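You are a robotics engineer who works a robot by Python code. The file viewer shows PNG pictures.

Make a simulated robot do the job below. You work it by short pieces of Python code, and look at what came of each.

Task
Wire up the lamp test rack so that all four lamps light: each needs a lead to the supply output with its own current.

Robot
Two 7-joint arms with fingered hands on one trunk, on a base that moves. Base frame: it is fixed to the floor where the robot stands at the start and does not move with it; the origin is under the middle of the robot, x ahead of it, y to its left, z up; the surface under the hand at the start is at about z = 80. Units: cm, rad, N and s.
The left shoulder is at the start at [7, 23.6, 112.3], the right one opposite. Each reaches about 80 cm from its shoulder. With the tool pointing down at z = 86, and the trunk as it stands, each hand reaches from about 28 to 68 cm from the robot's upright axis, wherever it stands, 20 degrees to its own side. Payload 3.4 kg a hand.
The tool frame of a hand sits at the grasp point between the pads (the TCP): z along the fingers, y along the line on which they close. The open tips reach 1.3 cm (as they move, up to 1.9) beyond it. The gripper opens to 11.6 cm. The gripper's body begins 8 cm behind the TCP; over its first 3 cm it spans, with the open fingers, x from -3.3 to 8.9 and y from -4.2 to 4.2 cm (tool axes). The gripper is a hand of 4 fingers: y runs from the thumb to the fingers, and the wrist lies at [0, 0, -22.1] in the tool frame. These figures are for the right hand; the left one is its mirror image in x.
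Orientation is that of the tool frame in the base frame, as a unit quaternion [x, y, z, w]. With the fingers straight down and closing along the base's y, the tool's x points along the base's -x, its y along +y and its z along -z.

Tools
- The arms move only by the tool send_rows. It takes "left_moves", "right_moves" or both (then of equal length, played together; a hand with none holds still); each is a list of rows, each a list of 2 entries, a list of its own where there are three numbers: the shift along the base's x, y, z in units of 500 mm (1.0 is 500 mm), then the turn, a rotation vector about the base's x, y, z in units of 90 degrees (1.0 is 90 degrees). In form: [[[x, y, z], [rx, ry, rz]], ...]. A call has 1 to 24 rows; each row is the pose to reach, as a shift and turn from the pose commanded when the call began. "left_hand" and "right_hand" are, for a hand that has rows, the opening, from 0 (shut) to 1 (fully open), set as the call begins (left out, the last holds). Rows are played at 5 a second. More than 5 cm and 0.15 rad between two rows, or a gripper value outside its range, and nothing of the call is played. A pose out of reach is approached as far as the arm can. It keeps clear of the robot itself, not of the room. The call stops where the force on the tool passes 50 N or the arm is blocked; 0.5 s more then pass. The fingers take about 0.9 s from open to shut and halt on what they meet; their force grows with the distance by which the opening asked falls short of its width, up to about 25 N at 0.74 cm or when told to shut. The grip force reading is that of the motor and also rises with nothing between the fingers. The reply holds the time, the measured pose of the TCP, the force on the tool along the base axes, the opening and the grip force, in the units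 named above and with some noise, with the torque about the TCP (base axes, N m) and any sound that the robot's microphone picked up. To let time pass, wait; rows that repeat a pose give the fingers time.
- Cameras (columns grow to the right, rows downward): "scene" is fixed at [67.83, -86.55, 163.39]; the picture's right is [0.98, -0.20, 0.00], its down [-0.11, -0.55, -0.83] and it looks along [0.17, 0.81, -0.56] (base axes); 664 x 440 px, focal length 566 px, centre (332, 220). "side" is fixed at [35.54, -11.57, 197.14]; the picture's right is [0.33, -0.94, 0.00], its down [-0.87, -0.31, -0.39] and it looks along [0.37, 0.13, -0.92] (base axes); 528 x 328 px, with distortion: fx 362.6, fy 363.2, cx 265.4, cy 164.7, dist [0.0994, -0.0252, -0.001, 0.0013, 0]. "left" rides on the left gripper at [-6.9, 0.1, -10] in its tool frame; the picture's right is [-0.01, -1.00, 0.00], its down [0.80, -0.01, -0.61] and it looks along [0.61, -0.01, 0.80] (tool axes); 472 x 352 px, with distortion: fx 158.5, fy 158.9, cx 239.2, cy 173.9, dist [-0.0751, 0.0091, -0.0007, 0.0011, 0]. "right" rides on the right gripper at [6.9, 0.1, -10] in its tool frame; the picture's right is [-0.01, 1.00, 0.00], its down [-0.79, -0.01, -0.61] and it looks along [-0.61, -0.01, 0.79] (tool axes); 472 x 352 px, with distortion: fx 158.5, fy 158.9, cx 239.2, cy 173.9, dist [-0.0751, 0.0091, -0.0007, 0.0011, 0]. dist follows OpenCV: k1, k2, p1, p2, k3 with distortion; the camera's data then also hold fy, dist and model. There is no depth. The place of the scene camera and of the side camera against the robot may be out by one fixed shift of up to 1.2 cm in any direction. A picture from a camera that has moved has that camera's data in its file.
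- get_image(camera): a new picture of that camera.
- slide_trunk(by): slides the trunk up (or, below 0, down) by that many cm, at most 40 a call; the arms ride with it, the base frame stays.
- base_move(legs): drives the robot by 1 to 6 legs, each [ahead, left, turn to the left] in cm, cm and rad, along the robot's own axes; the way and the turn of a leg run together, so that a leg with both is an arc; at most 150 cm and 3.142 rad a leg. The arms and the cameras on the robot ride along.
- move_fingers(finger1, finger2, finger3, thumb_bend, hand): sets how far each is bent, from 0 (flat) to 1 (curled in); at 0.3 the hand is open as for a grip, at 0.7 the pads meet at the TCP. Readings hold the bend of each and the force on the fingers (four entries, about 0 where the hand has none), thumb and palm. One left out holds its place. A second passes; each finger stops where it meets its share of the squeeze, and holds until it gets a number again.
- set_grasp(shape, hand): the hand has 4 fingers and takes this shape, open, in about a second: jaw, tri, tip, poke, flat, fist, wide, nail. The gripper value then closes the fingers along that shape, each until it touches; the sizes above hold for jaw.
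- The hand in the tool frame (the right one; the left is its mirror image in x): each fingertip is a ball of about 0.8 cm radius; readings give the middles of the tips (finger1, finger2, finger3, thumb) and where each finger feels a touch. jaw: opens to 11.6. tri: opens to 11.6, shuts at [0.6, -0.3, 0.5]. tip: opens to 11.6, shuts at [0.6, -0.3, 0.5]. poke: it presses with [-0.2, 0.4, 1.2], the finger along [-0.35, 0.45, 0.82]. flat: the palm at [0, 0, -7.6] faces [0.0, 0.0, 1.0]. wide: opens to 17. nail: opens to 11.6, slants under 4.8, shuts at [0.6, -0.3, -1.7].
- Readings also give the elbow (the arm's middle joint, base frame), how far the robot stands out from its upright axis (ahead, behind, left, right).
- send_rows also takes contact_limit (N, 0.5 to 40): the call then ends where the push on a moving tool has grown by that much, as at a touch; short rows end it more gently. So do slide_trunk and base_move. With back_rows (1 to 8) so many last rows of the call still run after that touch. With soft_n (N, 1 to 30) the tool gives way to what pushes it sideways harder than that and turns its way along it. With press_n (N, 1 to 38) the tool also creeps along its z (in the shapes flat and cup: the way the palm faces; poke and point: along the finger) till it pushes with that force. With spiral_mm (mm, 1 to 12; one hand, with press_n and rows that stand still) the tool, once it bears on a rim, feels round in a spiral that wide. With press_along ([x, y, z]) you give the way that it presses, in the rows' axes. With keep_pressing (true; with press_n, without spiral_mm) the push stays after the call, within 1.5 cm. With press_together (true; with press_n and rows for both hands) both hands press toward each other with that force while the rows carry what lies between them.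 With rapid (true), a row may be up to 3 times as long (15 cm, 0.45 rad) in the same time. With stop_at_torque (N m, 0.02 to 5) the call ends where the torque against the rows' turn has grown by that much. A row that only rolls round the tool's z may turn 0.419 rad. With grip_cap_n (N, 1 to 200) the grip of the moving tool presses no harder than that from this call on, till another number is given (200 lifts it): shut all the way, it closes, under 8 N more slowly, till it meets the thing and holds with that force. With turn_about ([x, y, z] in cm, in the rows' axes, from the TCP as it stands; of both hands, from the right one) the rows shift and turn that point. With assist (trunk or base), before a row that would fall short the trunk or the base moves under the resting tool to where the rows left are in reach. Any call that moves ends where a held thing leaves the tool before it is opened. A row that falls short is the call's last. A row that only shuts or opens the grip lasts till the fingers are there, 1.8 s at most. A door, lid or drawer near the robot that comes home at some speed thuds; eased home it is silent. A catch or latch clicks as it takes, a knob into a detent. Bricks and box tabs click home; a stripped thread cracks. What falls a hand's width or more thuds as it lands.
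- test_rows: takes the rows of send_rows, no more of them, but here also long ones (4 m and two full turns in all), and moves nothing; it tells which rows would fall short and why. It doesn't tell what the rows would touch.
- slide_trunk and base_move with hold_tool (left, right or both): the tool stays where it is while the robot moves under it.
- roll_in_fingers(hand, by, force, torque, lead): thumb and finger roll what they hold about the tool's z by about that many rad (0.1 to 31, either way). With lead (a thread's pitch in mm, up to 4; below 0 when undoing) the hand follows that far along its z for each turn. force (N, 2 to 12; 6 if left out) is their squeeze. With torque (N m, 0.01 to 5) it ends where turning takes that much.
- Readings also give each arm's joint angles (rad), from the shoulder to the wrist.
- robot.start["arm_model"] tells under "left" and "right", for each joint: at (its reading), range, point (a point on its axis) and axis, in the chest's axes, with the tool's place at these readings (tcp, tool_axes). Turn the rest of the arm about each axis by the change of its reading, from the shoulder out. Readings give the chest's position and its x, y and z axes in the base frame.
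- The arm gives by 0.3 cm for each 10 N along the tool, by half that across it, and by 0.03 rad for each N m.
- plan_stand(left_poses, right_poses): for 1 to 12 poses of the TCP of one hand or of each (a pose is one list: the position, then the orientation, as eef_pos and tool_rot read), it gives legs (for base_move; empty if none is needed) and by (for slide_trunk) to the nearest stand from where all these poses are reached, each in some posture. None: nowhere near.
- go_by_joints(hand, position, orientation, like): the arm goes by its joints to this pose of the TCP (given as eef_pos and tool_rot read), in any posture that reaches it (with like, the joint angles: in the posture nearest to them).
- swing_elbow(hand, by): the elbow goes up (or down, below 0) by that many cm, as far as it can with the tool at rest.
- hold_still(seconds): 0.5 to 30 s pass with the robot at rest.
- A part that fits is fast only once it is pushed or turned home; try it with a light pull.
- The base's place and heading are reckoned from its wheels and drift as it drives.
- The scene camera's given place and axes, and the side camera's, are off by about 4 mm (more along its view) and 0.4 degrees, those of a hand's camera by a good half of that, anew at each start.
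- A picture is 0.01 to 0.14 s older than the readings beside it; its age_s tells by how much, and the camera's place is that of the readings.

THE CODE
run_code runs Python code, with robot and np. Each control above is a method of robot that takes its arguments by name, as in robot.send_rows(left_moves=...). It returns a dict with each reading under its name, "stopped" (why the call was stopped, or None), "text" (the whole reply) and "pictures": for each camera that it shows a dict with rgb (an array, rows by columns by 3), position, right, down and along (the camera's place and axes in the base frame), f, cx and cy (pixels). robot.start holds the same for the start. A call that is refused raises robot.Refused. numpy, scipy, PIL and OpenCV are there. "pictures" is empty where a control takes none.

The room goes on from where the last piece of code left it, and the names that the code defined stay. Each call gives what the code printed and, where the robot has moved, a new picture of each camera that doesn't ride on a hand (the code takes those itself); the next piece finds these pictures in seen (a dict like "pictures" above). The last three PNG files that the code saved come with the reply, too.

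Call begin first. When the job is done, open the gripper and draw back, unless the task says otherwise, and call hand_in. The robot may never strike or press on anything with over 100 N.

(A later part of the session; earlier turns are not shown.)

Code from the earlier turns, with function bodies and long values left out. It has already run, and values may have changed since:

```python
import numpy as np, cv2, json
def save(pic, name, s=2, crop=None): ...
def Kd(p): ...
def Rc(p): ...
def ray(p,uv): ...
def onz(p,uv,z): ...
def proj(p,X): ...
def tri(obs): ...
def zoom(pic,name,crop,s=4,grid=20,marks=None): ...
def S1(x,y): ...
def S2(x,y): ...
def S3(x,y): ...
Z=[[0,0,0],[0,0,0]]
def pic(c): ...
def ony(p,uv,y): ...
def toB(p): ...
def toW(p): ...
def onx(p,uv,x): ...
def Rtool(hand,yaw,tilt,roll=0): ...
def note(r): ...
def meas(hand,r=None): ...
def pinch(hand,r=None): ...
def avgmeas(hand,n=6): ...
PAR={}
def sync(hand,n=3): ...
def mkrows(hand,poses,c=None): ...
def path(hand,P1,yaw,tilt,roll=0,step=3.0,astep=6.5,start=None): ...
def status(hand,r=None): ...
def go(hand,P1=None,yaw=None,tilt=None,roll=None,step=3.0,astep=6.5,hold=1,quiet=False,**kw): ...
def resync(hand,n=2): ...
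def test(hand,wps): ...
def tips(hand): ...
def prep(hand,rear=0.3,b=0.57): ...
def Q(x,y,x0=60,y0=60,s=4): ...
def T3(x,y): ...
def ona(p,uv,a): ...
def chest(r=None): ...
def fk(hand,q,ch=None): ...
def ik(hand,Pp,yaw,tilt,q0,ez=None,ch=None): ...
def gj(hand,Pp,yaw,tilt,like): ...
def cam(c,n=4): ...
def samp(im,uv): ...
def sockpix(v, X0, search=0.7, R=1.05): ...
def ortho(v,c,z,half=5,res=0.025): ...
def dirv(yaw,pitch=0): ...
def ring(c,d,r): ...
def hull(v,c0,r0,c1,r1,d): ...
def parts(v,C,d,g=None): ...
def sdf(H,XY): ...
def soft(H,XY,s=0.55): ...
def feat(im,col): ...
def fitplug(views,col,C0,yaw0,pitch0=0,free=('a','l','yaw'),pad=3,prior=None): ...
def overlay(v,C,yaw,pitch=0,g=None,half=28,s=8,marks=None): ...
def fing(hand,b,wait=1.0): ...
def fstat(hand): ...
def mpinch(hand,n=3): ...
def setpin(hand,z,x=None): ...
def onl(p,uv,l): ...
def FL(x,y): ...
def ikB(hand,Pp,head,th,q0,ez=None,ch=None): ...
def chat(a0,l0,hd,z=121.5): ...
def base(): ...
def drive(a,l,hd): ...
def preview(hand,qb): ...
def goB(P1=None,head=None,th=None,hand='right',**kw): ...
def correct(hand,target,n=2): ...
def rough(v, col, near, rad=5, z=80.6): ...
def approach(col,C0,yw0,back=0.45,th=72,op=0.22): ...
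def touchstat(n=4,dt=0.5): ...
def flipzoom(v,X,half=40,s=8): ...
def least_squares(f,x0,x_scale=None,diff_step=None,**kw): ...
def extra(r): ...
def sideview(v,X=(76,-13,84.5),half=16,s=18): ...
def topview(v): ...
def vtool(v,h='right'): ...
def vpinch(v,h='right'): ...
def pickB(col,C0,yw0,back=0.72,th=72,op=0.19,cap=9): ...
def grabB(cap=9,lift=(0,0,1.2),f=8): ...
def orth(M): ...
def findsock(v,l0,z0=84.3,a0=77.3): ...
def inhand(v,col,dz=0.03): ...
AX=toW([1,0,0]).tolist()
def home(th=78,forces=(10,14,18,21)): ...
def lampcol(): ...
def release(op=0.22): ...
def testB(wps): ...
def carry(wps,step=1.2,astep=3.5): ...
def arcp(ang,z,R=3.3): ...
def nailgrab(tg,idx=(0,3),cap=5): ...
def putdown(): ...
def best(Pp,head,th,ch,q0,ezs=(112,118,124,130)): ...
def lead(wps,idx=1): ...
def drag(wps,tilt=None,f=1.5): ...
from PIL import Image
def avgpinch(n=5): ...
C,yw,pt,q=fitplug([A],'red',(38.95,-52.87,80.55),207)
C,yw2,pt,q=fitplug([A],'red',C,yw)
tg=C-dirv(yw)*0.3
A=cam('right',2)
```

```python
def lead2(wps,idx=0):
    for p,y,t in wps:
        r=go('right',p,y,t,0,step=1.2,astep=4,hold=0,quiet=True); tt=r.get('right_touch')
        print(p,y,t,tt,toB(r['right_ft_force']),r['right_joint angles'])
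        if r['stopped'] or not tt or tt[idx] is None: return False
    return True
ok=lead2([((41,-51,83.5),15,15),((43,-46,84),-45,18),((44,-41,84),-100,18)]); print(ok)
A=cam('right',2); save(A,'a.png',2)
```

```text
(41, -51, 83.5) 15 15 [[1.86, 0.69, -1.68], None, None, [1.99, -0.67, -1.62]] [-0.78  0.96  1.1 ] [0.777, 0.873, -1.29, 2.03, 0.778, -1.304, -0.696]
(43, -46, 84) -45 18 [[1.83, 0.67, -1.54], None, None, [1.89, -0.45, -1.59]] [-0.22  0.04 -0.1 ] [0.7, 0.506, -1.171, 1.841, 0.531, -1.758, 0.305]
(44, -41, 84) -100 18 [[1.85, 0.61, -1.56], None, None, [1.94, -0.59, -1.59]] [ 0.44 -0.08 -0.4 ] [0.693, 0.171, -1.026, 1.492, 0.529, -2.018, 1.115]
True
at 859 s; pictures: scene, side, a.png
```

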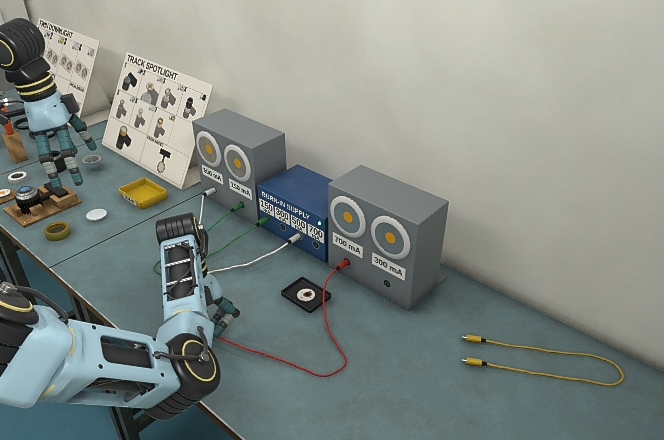

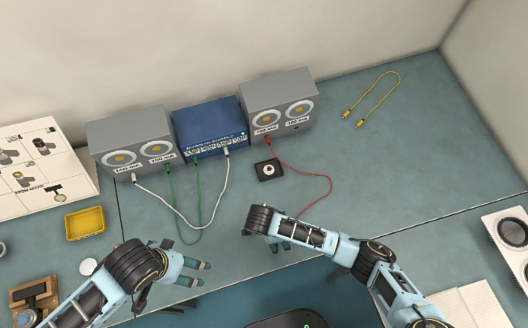

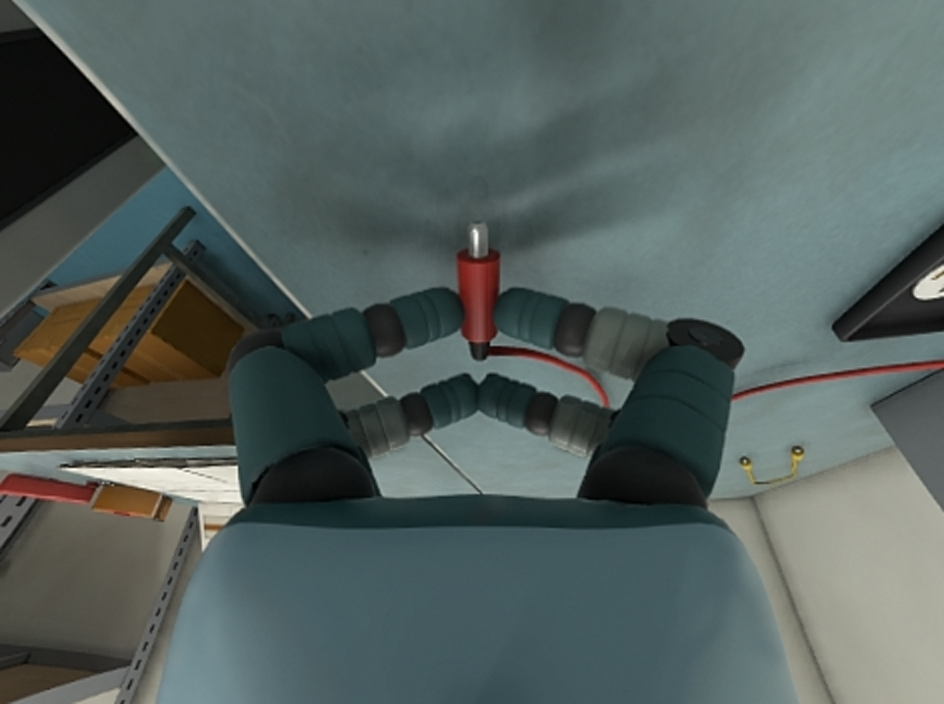

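```python
ok=lead2([((46,-39,83),-115,6),((53,-39,82.3),-158,2)]); print(ok)
if ok:
    putdown()
A=cam('right',2); save(A,'a.png',2); print(rough(A,'red',(53,-39),5))
```

```text
(46, -39, 83) -115 6 [[1.94, 0.68, -1.64], None, None, [1.89, -0.49, -1.66]] [-0.28  0.46  0.3 ] [0.613, 0.157, -0.887, 1.482, 0.531, -1.864, 1.283]
(53, -39, 82.3) -158 2 [[1.93, 0.73, -1.63], None, None, [1.86, -0.53, -1.59]] [-0.24 -0.32 -0.2 ] [0.66, -0.016, -0.679, 1.166, 0.396, -1.737, 1.808]
True
right pinch [ 52.86 -39.05  83.8 ] err [-0.14 -0.04 -0.1 ] aerr [ 0.1 -0.  -0.2] F [-0.18 -0.19  0.2 ] stop None t 869.5
[(array([ 53.22, -39.  ,  80.6 ]), np.float64(22.572421995383735), 3.0200000000000005)]
at 870 s; pictures: scene, side, a.png
```

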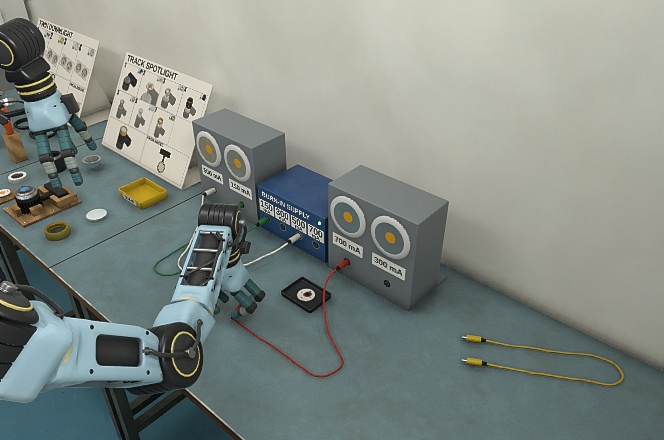

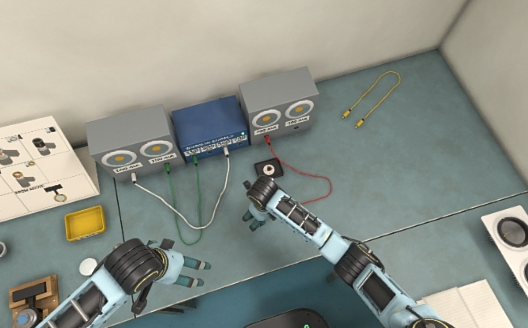

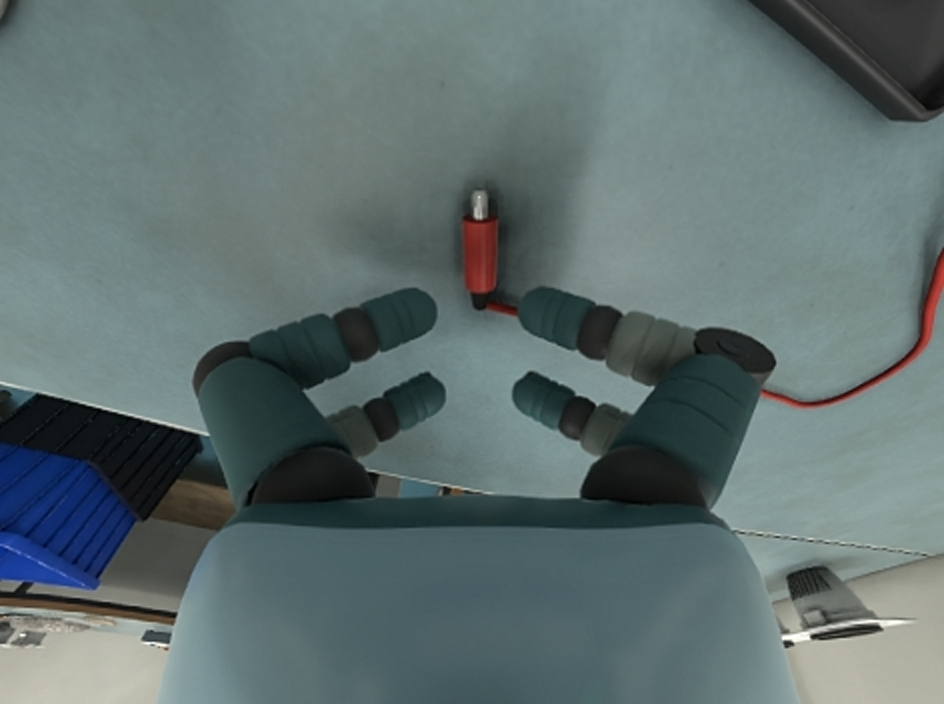

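```python
go('right',(50,-45,93),-150,0,0,hold=0,quiet=True)
note(robot.set_grasp(shape='jaw',hand='right')); note(robot.send_rows(right_moves=[Z]*5,right_hand=0.25))
resync('right'); setpin('right',0.5,-1.9)
for y in (-30,90):
    r=go('right',(48,-48,92),y,0,0,astep=8,hold=0,quiet=True); print(r['right_joint angles'],toB(r['right_elbow']))
for b in [(0.8,-35,0),(6,-35,0),(6,-30,0),(6,-30,10)]:
    q=np.array([1.1,0.7,-1.8,1.9,-0.4,-1.2,-2.7]); print(b)
    for P_,h in [((52,-39.5,88),22),((52.5,-39.3,81),22),((68.8,-39.2,84.6),0),((75.5,-39.2,84.6),0)]:
        q,e,el=ikB('right',P_,h,72,q,ez=112,ch=chat(*b)); print('  ',P_,h,q.round(2),e,el.round(0))
```

```text
[1.033, 0.595, -1.147, 1.782, 1.157, -1.745, 0.002] [ 28.62 -71.83 110.31]
[1.178, 0.688, -1.302, 1.737, 1.278, -1.628, -2.15] [ 28.98 -74.02 113.55]
(0.8, -35, 0)
   (52, -39.5, 88) 22 [ 1.2   0.66 -2.02  1.96 -0.48 -1.04 -2.77] 0.0 [ 29. -73. 112.]
   (52.5, -39.3, 81) 22 [ 1.27  0.42 -2.32  1.7  -0.54 -1.11 -2.43] 0.0 [ 32. -68. 112.]
   (68.8, -39.2, 84.6) 0 [ 1.27  0.08 -2.15  1.04 -0.04 -0.97 -2.55] 0.0 [ 33. -58. 112.]
   (75.5, -39.2, 84.6) 0 [ 1.13 -0.27 -2.51  0.23  0.3  -0.51 -2.5 ] 0.19 [ 30. -50. 109.]
(6, -35, 0)
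   (52, -39.5, 88) 22 [ 1.21  0.67 -2.13  2.1  -0.53 -1.2  -2.76] 0.0 [ 34. -74. 112.]
   (52.5, -39.3, 81) 22 [ 1.27  0.41 -2.41  1.85 -0.54 -1.29 -2.42] 0.0 [ 37. -68. 112.]
   (68.8, -39.2, 84.6) 0 [ 1.27  0.19 -2.12  1.33 -0.1  -1.16 -2.57] 0.0 [ 38. -61. 112.]
   (75.5, -39.2, 84.6) 0 [ 1.27  0.03 -2.18  0.94 -0.   -0.9  -2.53] 0.0 [ 38. -57. 112.]
(6, -30, 0)
   (52, -39.5, 88) 22 [ 1.11  0.9  -2.04  2.16 -0.66 -1.05 -2.79] 0.0 [ 29. -74. 112.]
   (52.5, -39.3, 81) 22 [ 1.24  0.63 -2.37  1.9  -0.7  -1.19 -2.44] 0.0 [ 34. -68. 112.]
   (68.8, -39.2, 84.6) 0 [ 1.25  0.36 -2.08  1.43 -0.19 -1.12 -2.58] 0.0 [ 37. -61. 112.]
   (75.5, -39.2, 84.6) 0 [ 1.26  0.21 -2.1   1.08 -0.13 -0.89 -2.54] 0.0 [ 38. -57. 112.]
(6, -30, 10)
   (52, -39.5, 88) 22 [ 0.88  1.14 -1.88  2.27 -0.76 -1.1  -2.79] 0.0 [ 31. -74. 112.]
   (52.5, -39.3, 81) 22 [ 1.17  0.83 -2.37  2.   -0.77 -1.29 -2.44] 0.0 [ 37. -68. 112.]
   (68.8, -39.2, 84.6) 0 [ 1.21  0.63 -2.03  1.62 -0.25 -1.23 -2.58] 0.0 [ 40. -62. 112.]
   (75.5, -39.2, 84.6) 0 [ 1.22  0.53 -2.    1.33 -0.2  -1.02 -2.57] 0.0 [ 41. -59. 112.]
at 883 s; pictures: scene, side
```

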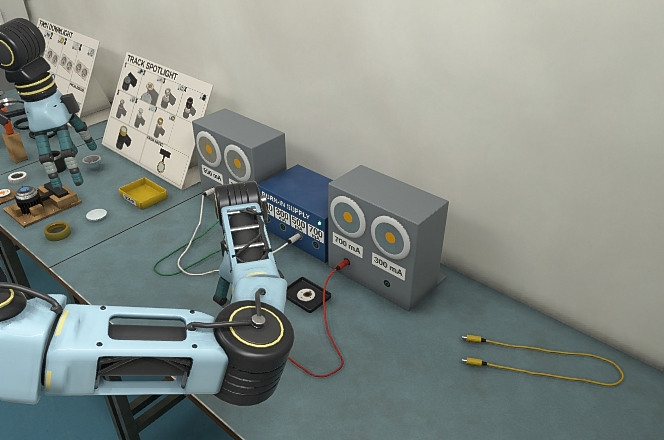

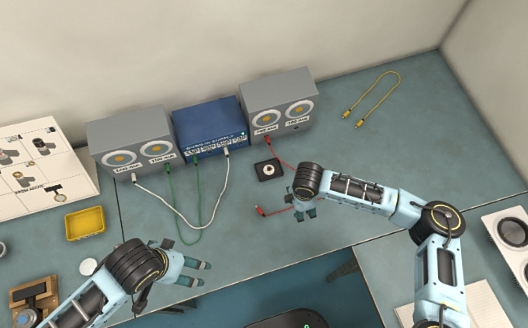

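```python
for p,y,t in [((50,-49,92),110,-18),((54,-46,91),145,-48),((52,-42,89),180,-72)]:
    r=go('right',p,y,t,0,hold=0); print(r['right_joint angles'],toB(r['right_elbow']))
    if r['stopped']: break
drive(6,-33,0)
r=goB((53,-39.5,86),10,72,hold=0); r=goB((51.8,-39.6,84.5),22,72,hold=2); print(r['right_joint angles'],toB(r['right_elbow']))
A=cam('right',2); o=rough(A,'red',(53.2,-39),5); print(o); save(A,'a.png',2)
```

```text
right pinch [ 50.07 -48.81  91.73] err [ 0.06  0.19 -0.26] aerr [-0.3  0.2 -0.4] F [-0.8 -0.4  0.2] stop None t 884.6
[1.299, 0.518, -1.468, 1.637, 1.101, -1.772, -2.409] [ 31.91 -70.03 115.15]
right pinch [ 54.05 -45.92  90.75] err [ 0.05  0.08 -0.25] aerr [-0.2  0.1 -0.2] F [-0.82  1.24  0.1 ] stop None t 887.3
[1.417, 0.339, -1.843, 1.716, 0.635, -1.693, -2.615] [ 33.62 -65.18 116.94]
right pinch [ 52.07 -41.98  88.63] err [ 0.07  0.02 -0.37] aerr [ 0.   0.1 -0.3] F [-0.04  0.28 -1.7 ] stop None t 889.7
[1.436, 0.346, -2.271, 1.944, -0.079, -1.56, -2.489] [ 33.54 -65.88 116.39]
base [  5.86 -32.58   0.18] None
{'right': (array([ 57.22, -39.32,  88.61]), np.float64(180.421358044695), np.float64(-71.86275679599484), np.float64(0.04169594536336232)), 'left': (array([ 45.02, -14.1 , 112.72]), np.float64(-38.17169101660853), np.float64(9.986644831028686), np.float64(-0.24277993896624692))}
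right pinch [ 53.39 -39.67  86.01] err [ 0.4  -0.16  0.01] aerr [-0.2  0.2  0. ] F [-1.1  0.7  0. ] stop None t 894.3
right pinch [ 51.85 -39.65  84.48] err [ 0.05 -0.05 -0.02] aerr [-0.1  0.1 -0.1] F [-0.35  0.73  0.01] stop None t 895.3
[1.346, 0.578, -2.402, 2.039, -0.576, -1.283, -2.505] [ 35.88 -69.47 114.38]
[(array([ 53.79, -38.71,  80.6 ]), np.float64(21.444085155548095), 3.055)]
at 895 s; pictures: scene, side, a.png
```

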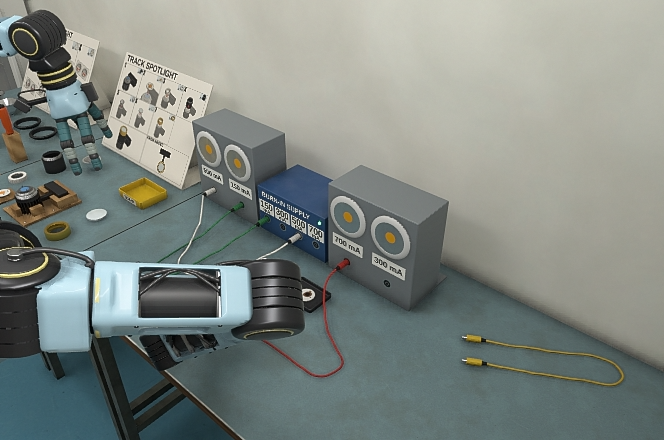

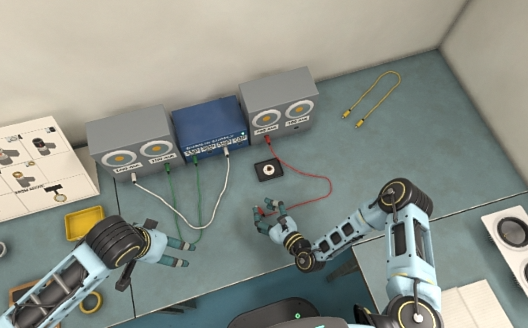

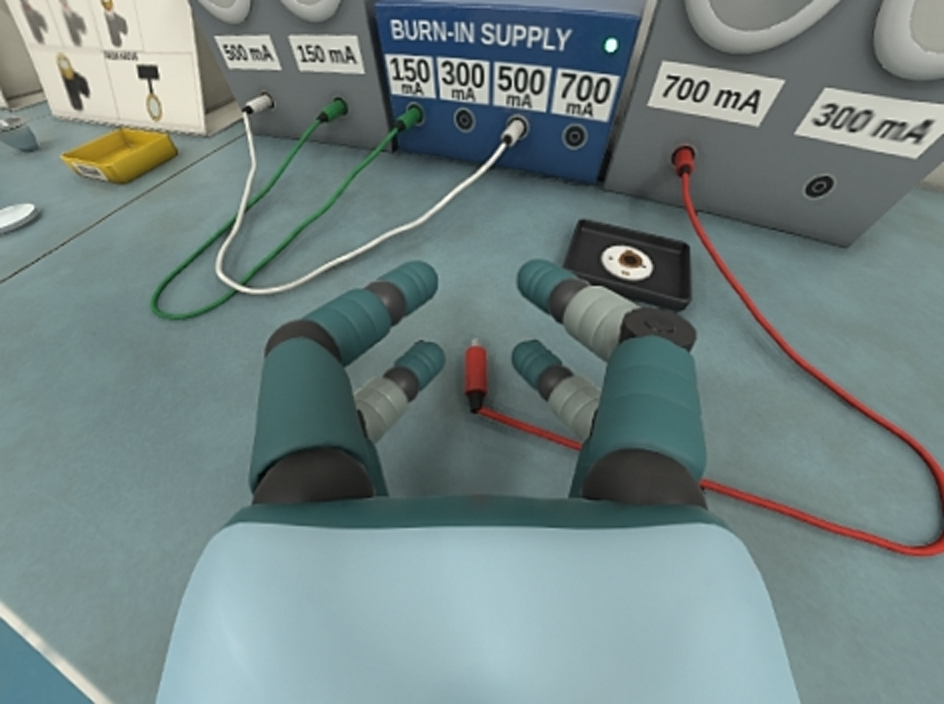

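```python
C,yw,ims=pickB('red',(53.79,-38.71),21.5)
A=cam('right',2)
Image.fromarray(np.hstack([ims[0][:576],ims[1][:576]])).save('p.png'); Image.fromarray(zoom(A,None,(190,140,330,250),6,20)).save('q.png')
```

```text
{'a': 53.62, 'l': -38.79, 'yaw': 26.01} rms 0.199
{'a': 53.53, 'l': -38.93, 'yaw': 25.33} rms 0.19
trim [ 0.01  0.07 -0.24] -0.686032833778647
right pinch [ 52.8  -39.25  81.01] err [-0.05 -0.15 -0.07] aerr [-0.1  0.1 -0.1] F [ 0.17  0.26 -0.29] stop None t 899.9
tips [-1.88  1.82  0.41 -1.9  -1.93  0.37] bend [0.63, 0.63, 0.63, 0.62] ff [0.1, 0.0, 0.0, 0.0, 0.1, 0.1] touch None F [ 0.17  0.26 -0.29]
at 900 s; pictures: scene, side, p.png, q.png
```

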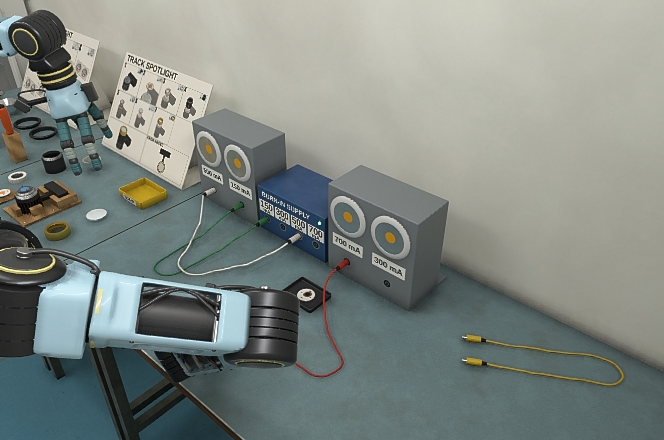

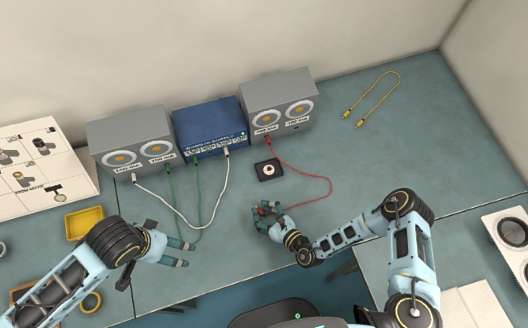

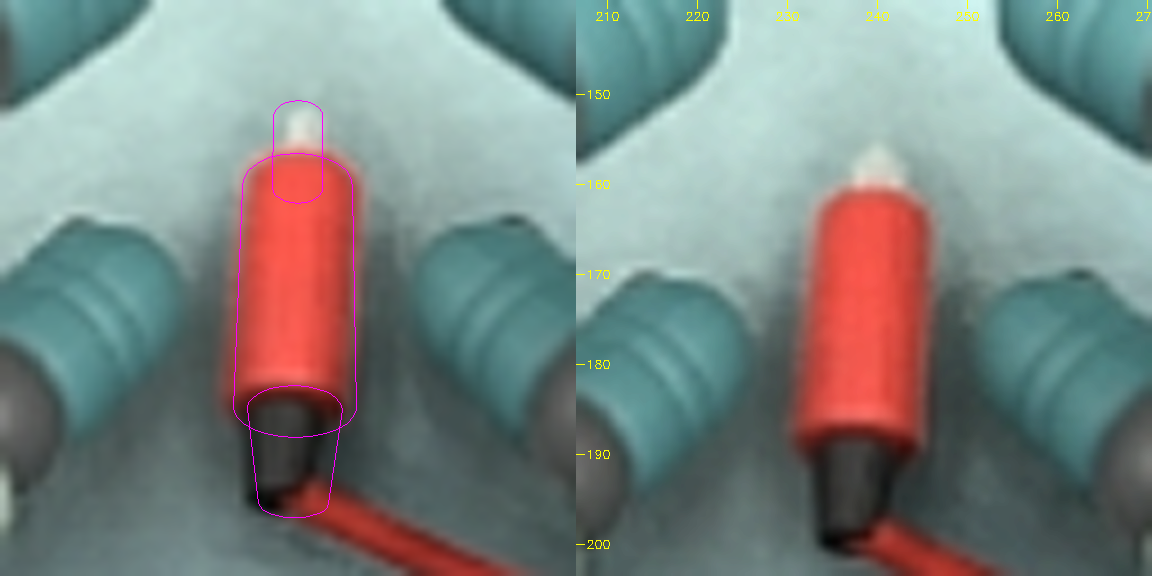

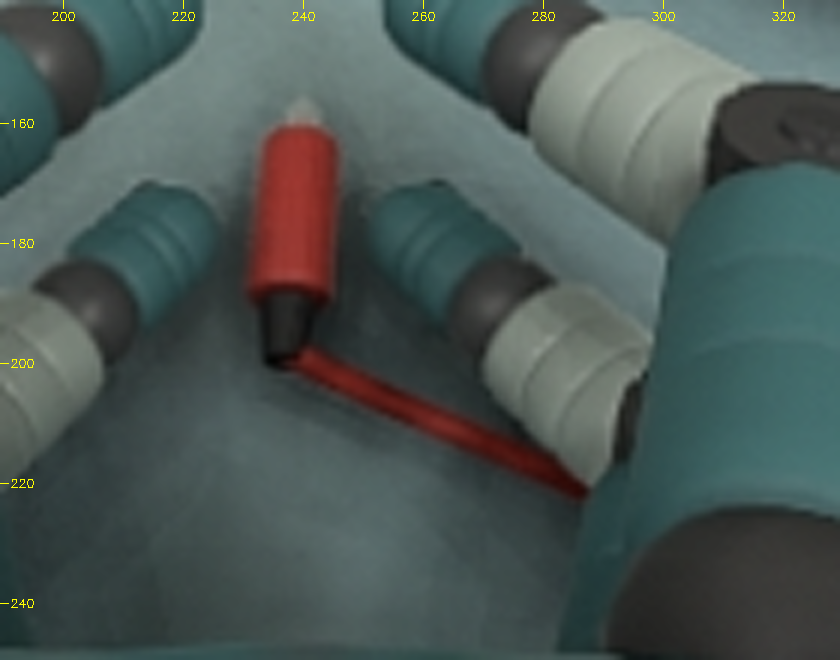

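```python
goB(PAR['right'][0]+[0.03,0,0],21.8,72,step=0.2,astep=1.5,hold=2)
ok=grabB(); print(ok)
A=cam('right',2); Image.fromarray(topview(A)).save('p.png'); inhand(A,'red')
```

```text
right pinch [ 52.96 -39.02  80.94] err [ 0.08  0.08 -0.14] aerr [-0.2  0.1  0.1] F [ 0.3  -0.13 -0.58] stop None t 901.0
[ 53.02 -39.01  80.6 ] []
tips [-1.88  1.97  0.35 -1.9  -1.93  0.37] bend [0.63, 0.63, 0.63, 0.62] ff [0.0, 3.9, 4.9, 0.0, 0.0, 0.0] touch [None, [-2.42, 2.05, 1.26], [-2.37, -1.97, 1.26], None] F [-0.08 -0.25  5.26]
[ 53.01 -38.96  80.6 ] []
tips [-1.97  0.89  0.38 -1.92 -1.51  0.48] bend [0.7, 0.69, 0.66, 0.7] ff [0.0, 8.2, 12.8, 0.1, 0.1, 0.1] touch [None, [-1.9, 0.53, 0.45], [-2.06, -1.14, 0.74], None] F [0.44 1.63 6.85]
right pinch [ 52.98 -39.17  81.8 ] err [-0.03 -0.2  -0.3 ] aerr [-0.2  0.3 -0. ] F [-0.02 -0.17  0.31] stop None t 906.6
t 908.1 touch [-1.9   0.37  0.35 -1.9  -0.9   0.38] tips [-1.99  1.06  0.42 -1.89 -1.36  0.46] f [8.5  8.53]
True
{'a': 53.4, 'l': -38.79, 'yaw': 24.07} rms 0.239
pinch [ 53.04 -39.16  81.77] C-pinch [0.37 0.38 0.03] yaw-hd 2.5 tip [ 55.55 -37.83  81.8 ]
at 909 s; pictures: scene, side, p.png
```

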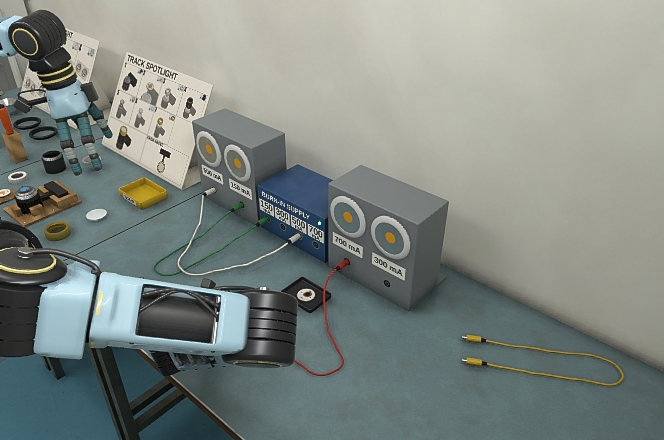

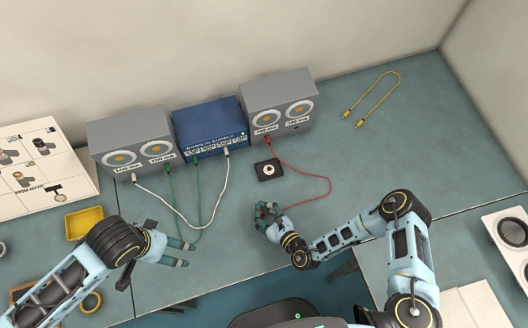

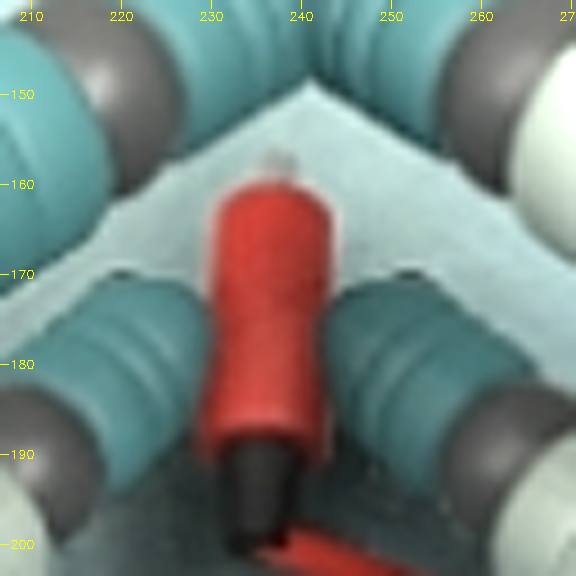

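```python
ok=carry([((56,-39.5,84.5),12),((62,-39.3,85),2),((68.8,-39.0,84.65),2)]); print(ok)
if ok:
    V0=cam('right',3); X,s=findsock(V0,-38.8,84.45,77.5); C,yw,tip=inhand(V0,'red'); save(V0,'a.png',2); Image.fromarray(zoom(V0,None,(190,95,290,205),7,10)).save('p.png')
```

```text
(56, -39.5, 84.5) 12 touch [[-1.95, 0.41, 0.39], [-1.9, -0.93, 0.34]] F [-0.5  0.  -0.6] q [1.185, 0.571, -2.143, 1.92, -0.466, -1.292, -2.639]
(62, -39.3, 85) 2 touch [[-1.97, 0.43, 0.4], [-1.91, -0.84, 0.47]] F [-0.84  0.38  0.5 ] q [1.168, 0.433, -2.014, 1.698, -0.284, -1.318, -2.67]
(68.8, -39.0, 84.65) 2 touch [[-1.85, 0.42, 0.36], [-1.9, -0.87, 0.45]] F [-0.04  0.78 -0.6 ] q [1.183, 0.347, -1.974, 1.433, -0.239, -1.117, -2.665]
True
socket [242.22 120.23] [ 77.5  -38.92  84.08] 0.04
{'a': 69.13, 'l': -38.65, 'yaw': 3.57} rms 0.196
pinch [ 68.69 -38.86  84.42] C-pinch [0.44 0.22 0.03] yaw-hd 1.3 tip [ 71.48 -38.5   84.45]
at 914 s; pictures: scene, side, a.png, p.png
```

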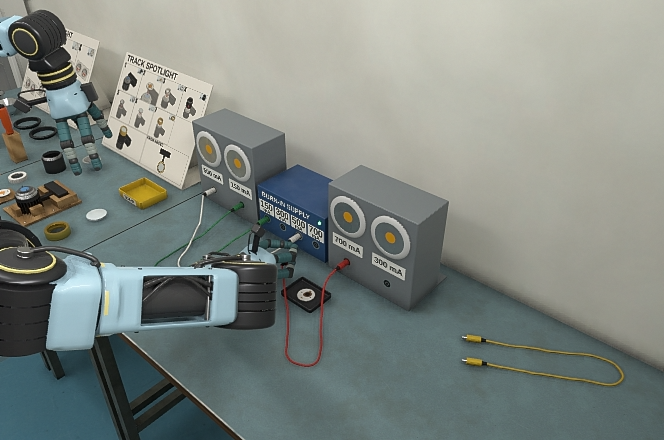

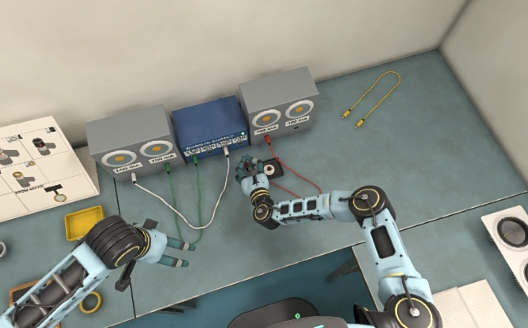

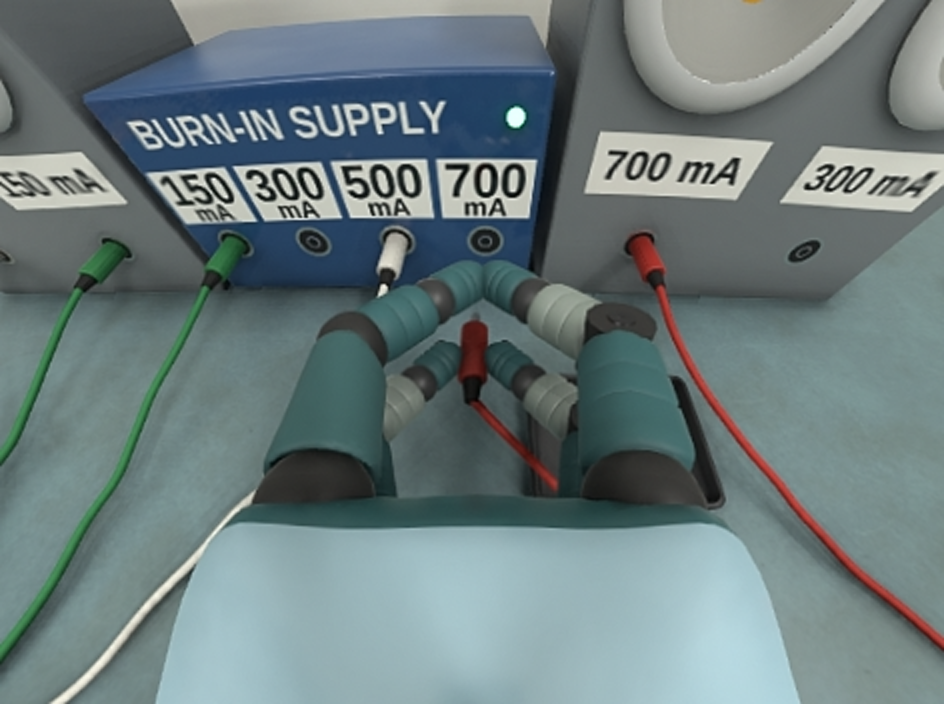

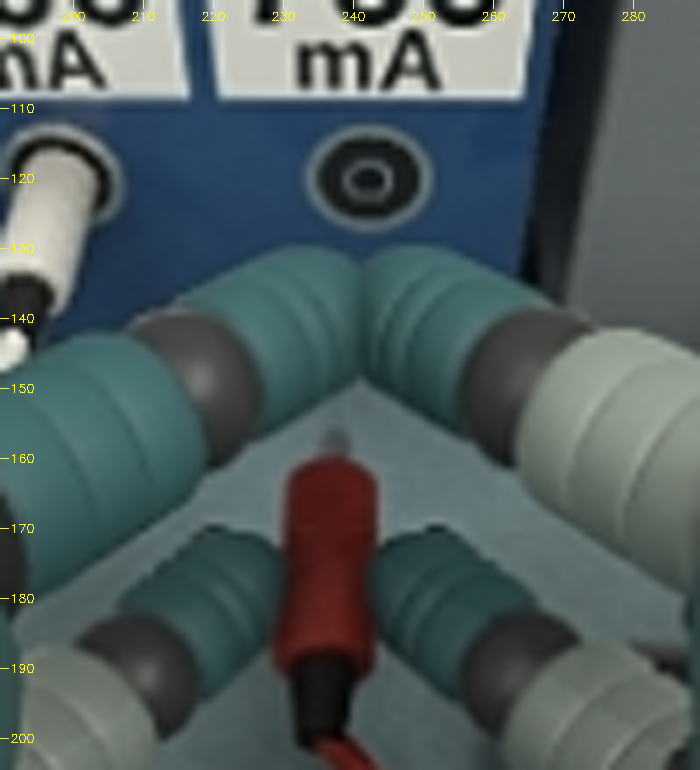

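```python
goB(PAR['right'][0]+[4.7,-0.26,0.0],step=0.6,hold=3)
V3=cam('right',3); inhand(V3,'red'); Image.fromarray(topview(V3)).save('p.png')
```

```text
right pinch [ 73.5  -39.14  84.62] err [ 0.01  0.12 -0.03] aerr [0.  0.3 0.1] F [ 0.32 -0.28 -0.18] stop None t 915.9
{'a': 73.89, 'l': -38.8, 'yaw': 2.51} rms 0.177
pinch [ 73.47 -39.02  84.47] C-pinch [0.42 0.23 0.03] yaw-hd 0.3 tip [ 76.24 -38.69  84.5 ]
at 916 s; pictures: scene, side, p.png
```

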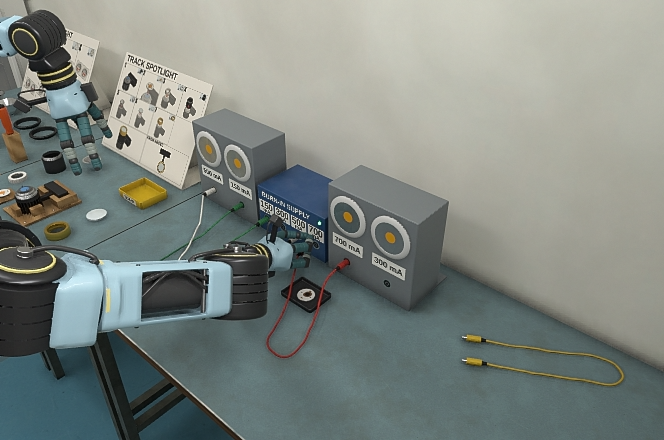

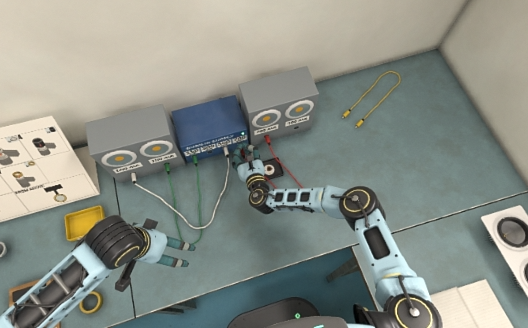

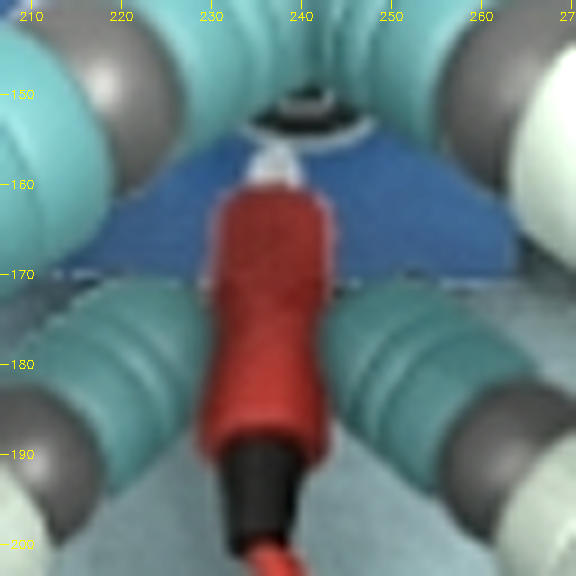

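```python
goB(PAR['right'][0]+[0.5,-0.27,0.03],step=0.2,hold=3)
V3=cam('right',3); print(vpinch(V3)); Image.fromarray(topview(V3)).save('p.png')
```

```text
right pinch [ 74.04 -39.34  84.62] err [ 0.05  0.19 -0.06] aerr [ 0.1  0.3 -0. ] F [ 0.22 -0.3  -0.19] stop None t 917.6
[ 73.97 -39.27  84.52]
at 918 s; pictures: scene, side, p.png
```

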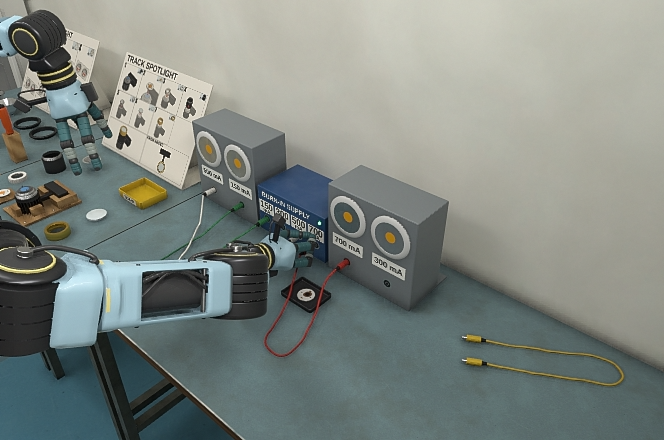

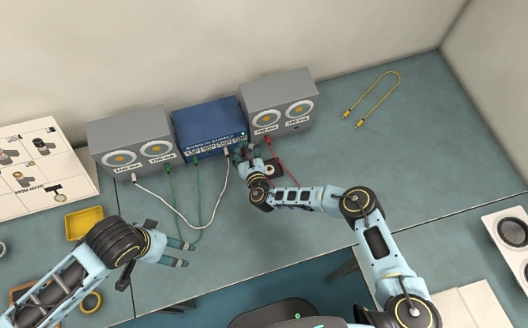

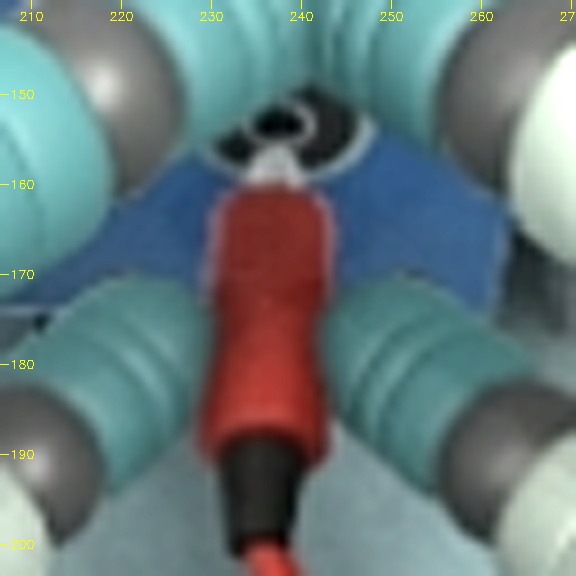

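```python
r=goB(PAR['right'][0]+[1.2,-0.02,0],step=0.1,hold=2,contact_limit=5); fstat('right')
V4=cam('right',2); print(vpinch(V4)); Image.fromarray(topview(V4)).save('p.png')
```

```text
right pinch [ 74.85 -39.31  84.68] err [-0.34  0.24 -0.  ] aerr [0.1 0.5 0.4] F [-4.15 -0.5  -0.31] stop None t 920.7
tips [-1.99  1.06  0.42 -1.89 -1.36  0.46] bend [0.7, 0.69, 0.66, 0.7] ff [0.0, 9.3, 9.0, 0.1, 0.0, 0.0] touch [None, [-1.88, 0.48, 0.39], [-1.87, -0.89, 0.43], None] F [-4.15 -0.5  -0.31]
[ 74.94 -39.32  84.68]
at 921 s; pictures: scene, side, p.png
```

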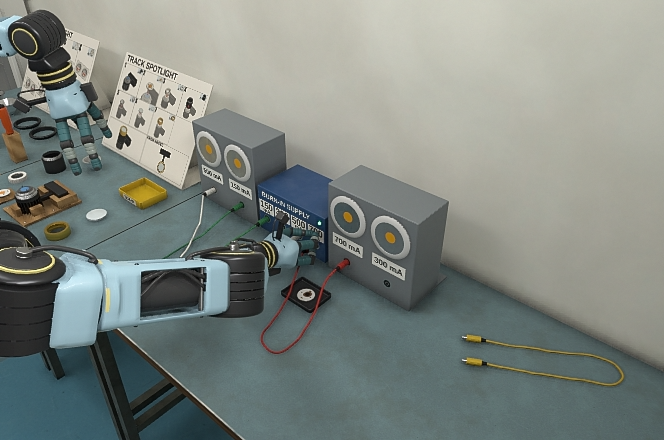

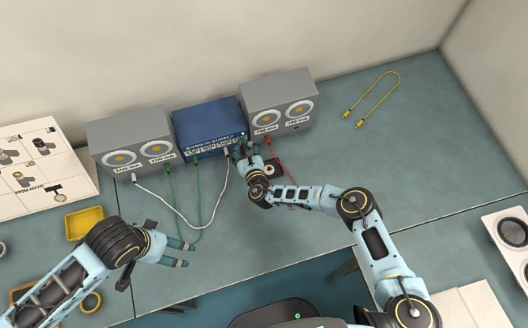

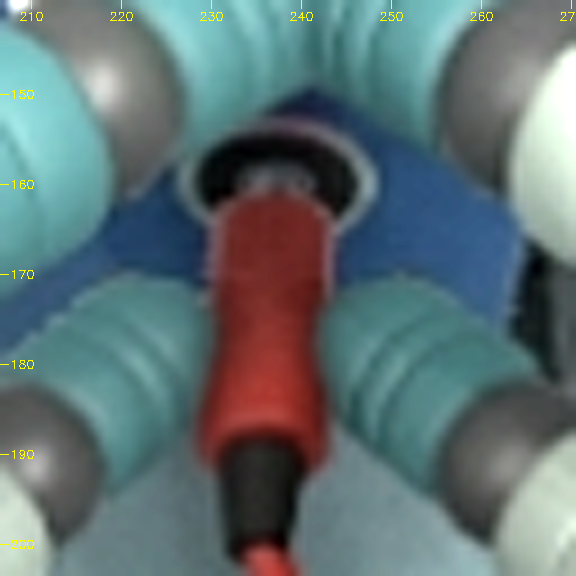

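```python
sn=home(th=79); print(sn)
V5=cam('right',2); Image.fromarray(topview(V5)).save('p.png'); print(lampcol())
```

```text
right pinch [ 75.08 -39.36  84.59] err [-0.21  0.2  -0.09] aerr [-0.1  0.3  0.2] F [-5.9  -0.69 -1.  ] stop None t 922.6
tips [-1.99  1.06  0.42 -1.89 -1.36  0.46] bend [0.7, 0.69, 0.66, 0.7] ff [0.0, 9.4, 9.6, 0.0, 0.0, 0.1] touch [None, [-1.95, 0.44, 0.41], [-1.92, -0.91, 0.4], None] F [-5.9  -0.69 -1.  ]
10 [ 75.11 -39.32  84.71] []
tips [-1.94  0.95  0.42 -1.89 -1.36  0.46] bend [0.7, 0.69, 0.66, 0.7] ff [0.1, 10.0, 10.3, 0.0, 0.0, 0.0] touch [None, [-1.79, 0.45, 0.36], [-1.92, -0.95, 0.5], None] F [-8.14  0.33 -0.85]
14 [ 75.45 -39.25  84.58] []
tips [-1.9   0.91  0.31 -1.95 -1.33  0.4 ] bend [0.7, 0.7, 0.66, 0.7] ff [0.0, 10.6, 11.0, 0.1, 0.1, 0.1] touch [None, [-1.94, 0.44, 0.38], [-1.85, -0.9, 0.41], None] F [-11.29  -0.02  -0.38]
18 [ 75.65 -39.33  84.54] []
tips [-1.92  0.98  0.33 -1.95 -1.33  0.4 ] bend [0.71, 0.69, 0.66, 0.7] ff [0.0, 10.1, 10.6, 0.0, 0.1, 0.0] touch [None, [-1.82, 0.38, 0.4], [-1.92, -0.95, 0.43], None] F [-15.87  -1.07  -0.08]
21 [ 75.68 -39.32  84.54] []
tips [-1.92  0.98  0.33 -1.95 -1.33  0.4 ] bend [0.71, 0.69, 0.66, 0.7] ff [0.0, 10.3, 10.5, 0.0, 0.1, 0.1] touch [None, [-1.94, 0.37, 0.4], [-1.94, -0.88, 0.4], None] F [-20.35  -1.96   0.02]
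False
[[191, 138, 38], [189, 136, 38], [182, 128, 38], [185, 134, 42]]
at 931 s; pictures: scene, side, p.png
```

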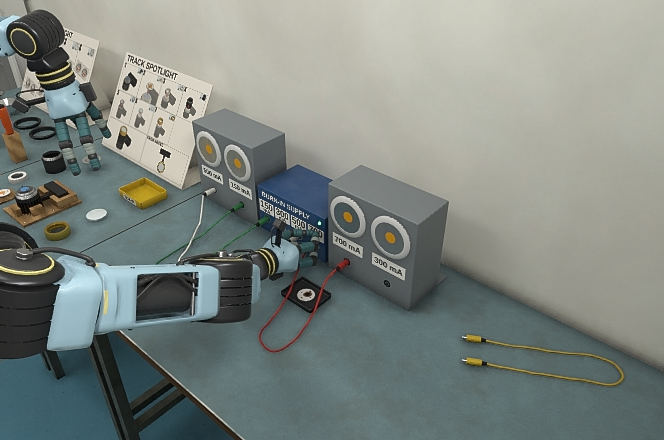

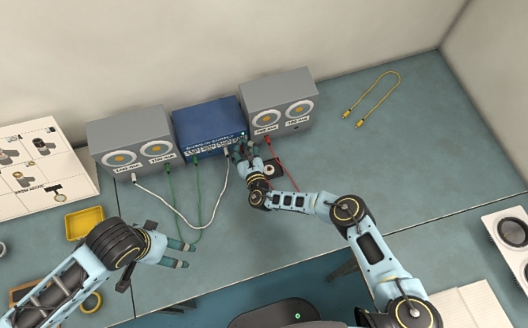

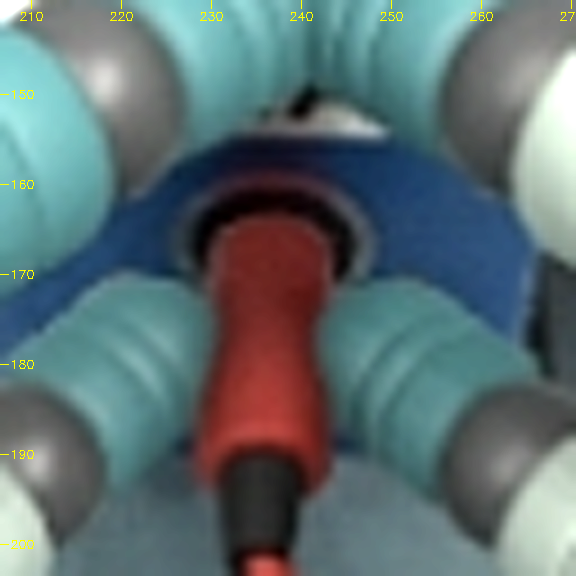

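```python
r=note(robot.send_rows(right_moves=[Z]*6,press_n=1.5,press_along=AX)); print(pinch('right'),toB(r.get('right_mean force',r['right_ft_force'])),extra(r))
r=note(robot.send_rows(right_moves=[Z]*4)); print(pinch('right'),toB(r.get('right_mean force',r['right_ft_force'])),extra(r))
Va=cam('right',2)
r=note(robot.send_rows(right_moves=[Z]*10,press_n=4,press_along=[-x for x in AX])); print(pinch('right'),toB(r.get('right_mean force',r['right_ft_force'])),extra(r)); fstat('right')
Vb=cam('right',2); resync('right',1)
Image.fromarray(np.hstack([topview(Va),topview(Vb)])).save('p.png')
```

```text
[ 75.62 -39.37  84.56] [-7.89  0.31 -0.14] []
[ 75.61 -39.41  84.61] [-0.22  1.13 -0.72] []
[ 75.45 -39.49  84.58] [ 3.25  2.31 -1.73] []
tips [-1.91  1.08  0.38 -1.87 -1.4   0.5 ] bend [0.7, 0.69, 0.66, 0.7] ff [0.0, 5.9, 8.1, 0.0, 0.0, 0.0] touch [None, [-1.89, 0.36, 0.36], [-1.9, -0.9, 0.49], None] F [ 3.25  2.31 -1.73]
at 937 s; pictures: scene, side, p.png
```

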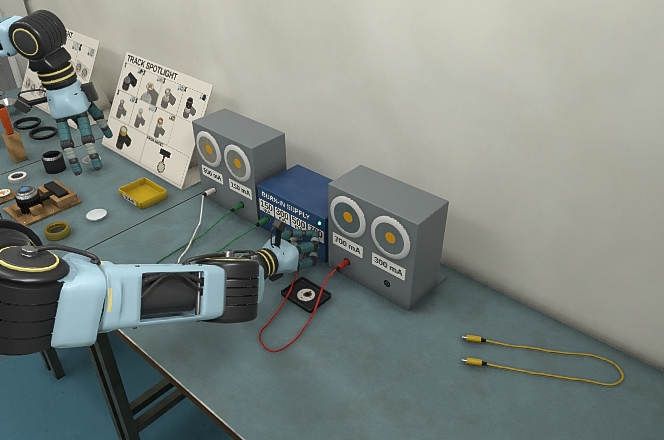

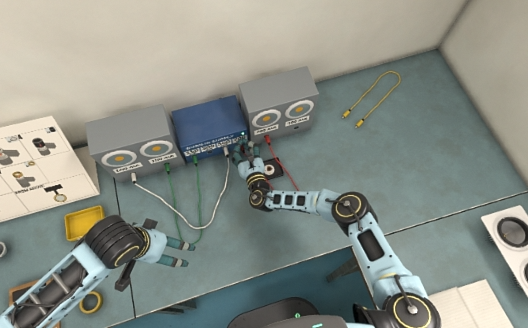

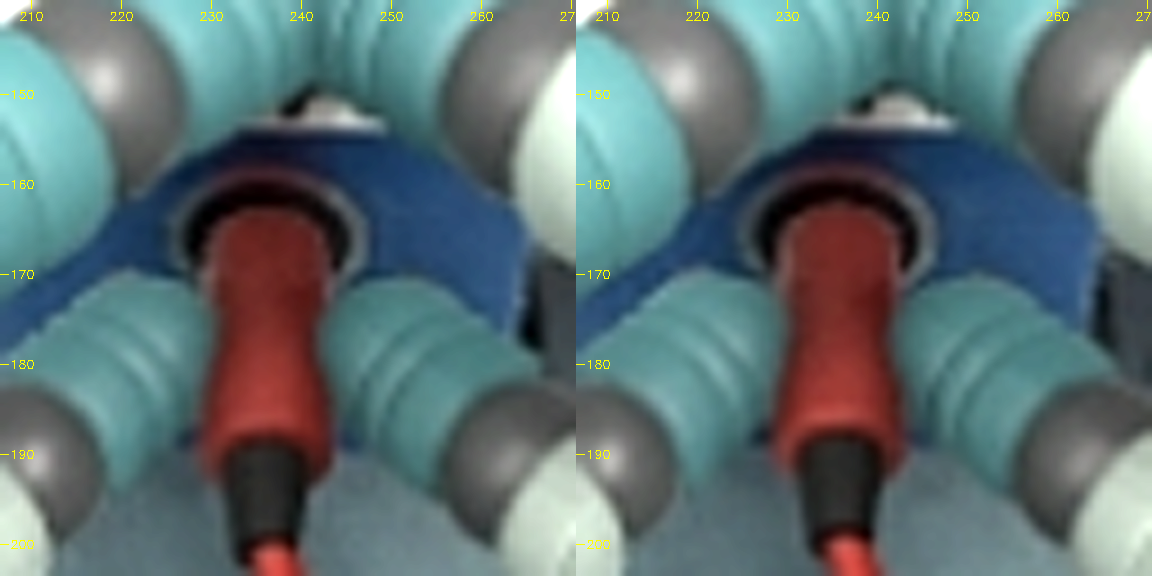

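```python
r=note(robot.send_rows(right_moves=[Z]*10,press_n=15,press_along=AX)); print(pinch('right'),toB(r['right_ft_force']),extra(r)); resync('right',1)
release()
goB(PAR['right'][0]+[-2,0,4],step=1.2,hold=1)
goB(PAR['right'][0]+[-2,3,-1],step=1.2,hold=2)
A=cam('right',3); save(A,'a.png',2); print(lampcol())
Image.fromarray(ortho(A,(75,-35),84.5,15,0.03)).save('o.png')
```

```text
[ 75.6  -39.36  84.82] [-14.6   -1.27   0.6 ] []
unload [-6.62  0.64 -0.3 ] []
right pinch [ 73.72 -39.36  85.73] err [ 0.2   0.12 -0.  ] aerr [0.1 0.2 0.4] F [-0.11 -0.24  0.02] stop None t 944.4
right pinch [ 71.5  -39.3   89.65] err [-0.22  0.06 -0.08] aerr [ 0.1  0.  -0. ] F [-0.6 -0.3 -0.3] stop None t 946.9
right pinch [ 69.63 -36.49  88.84] err [-0.08 -0.13  0.11] aerr [ 0.1  0.  -0. ] F [-0.13  0.28 -0.04] stop None t 948.1
[[190, 136, 38], [188, 134, 37], [184, 131, 39], [186, 134, 42]]
at 948 s; pictures: scene, side, a.png, o.png
```

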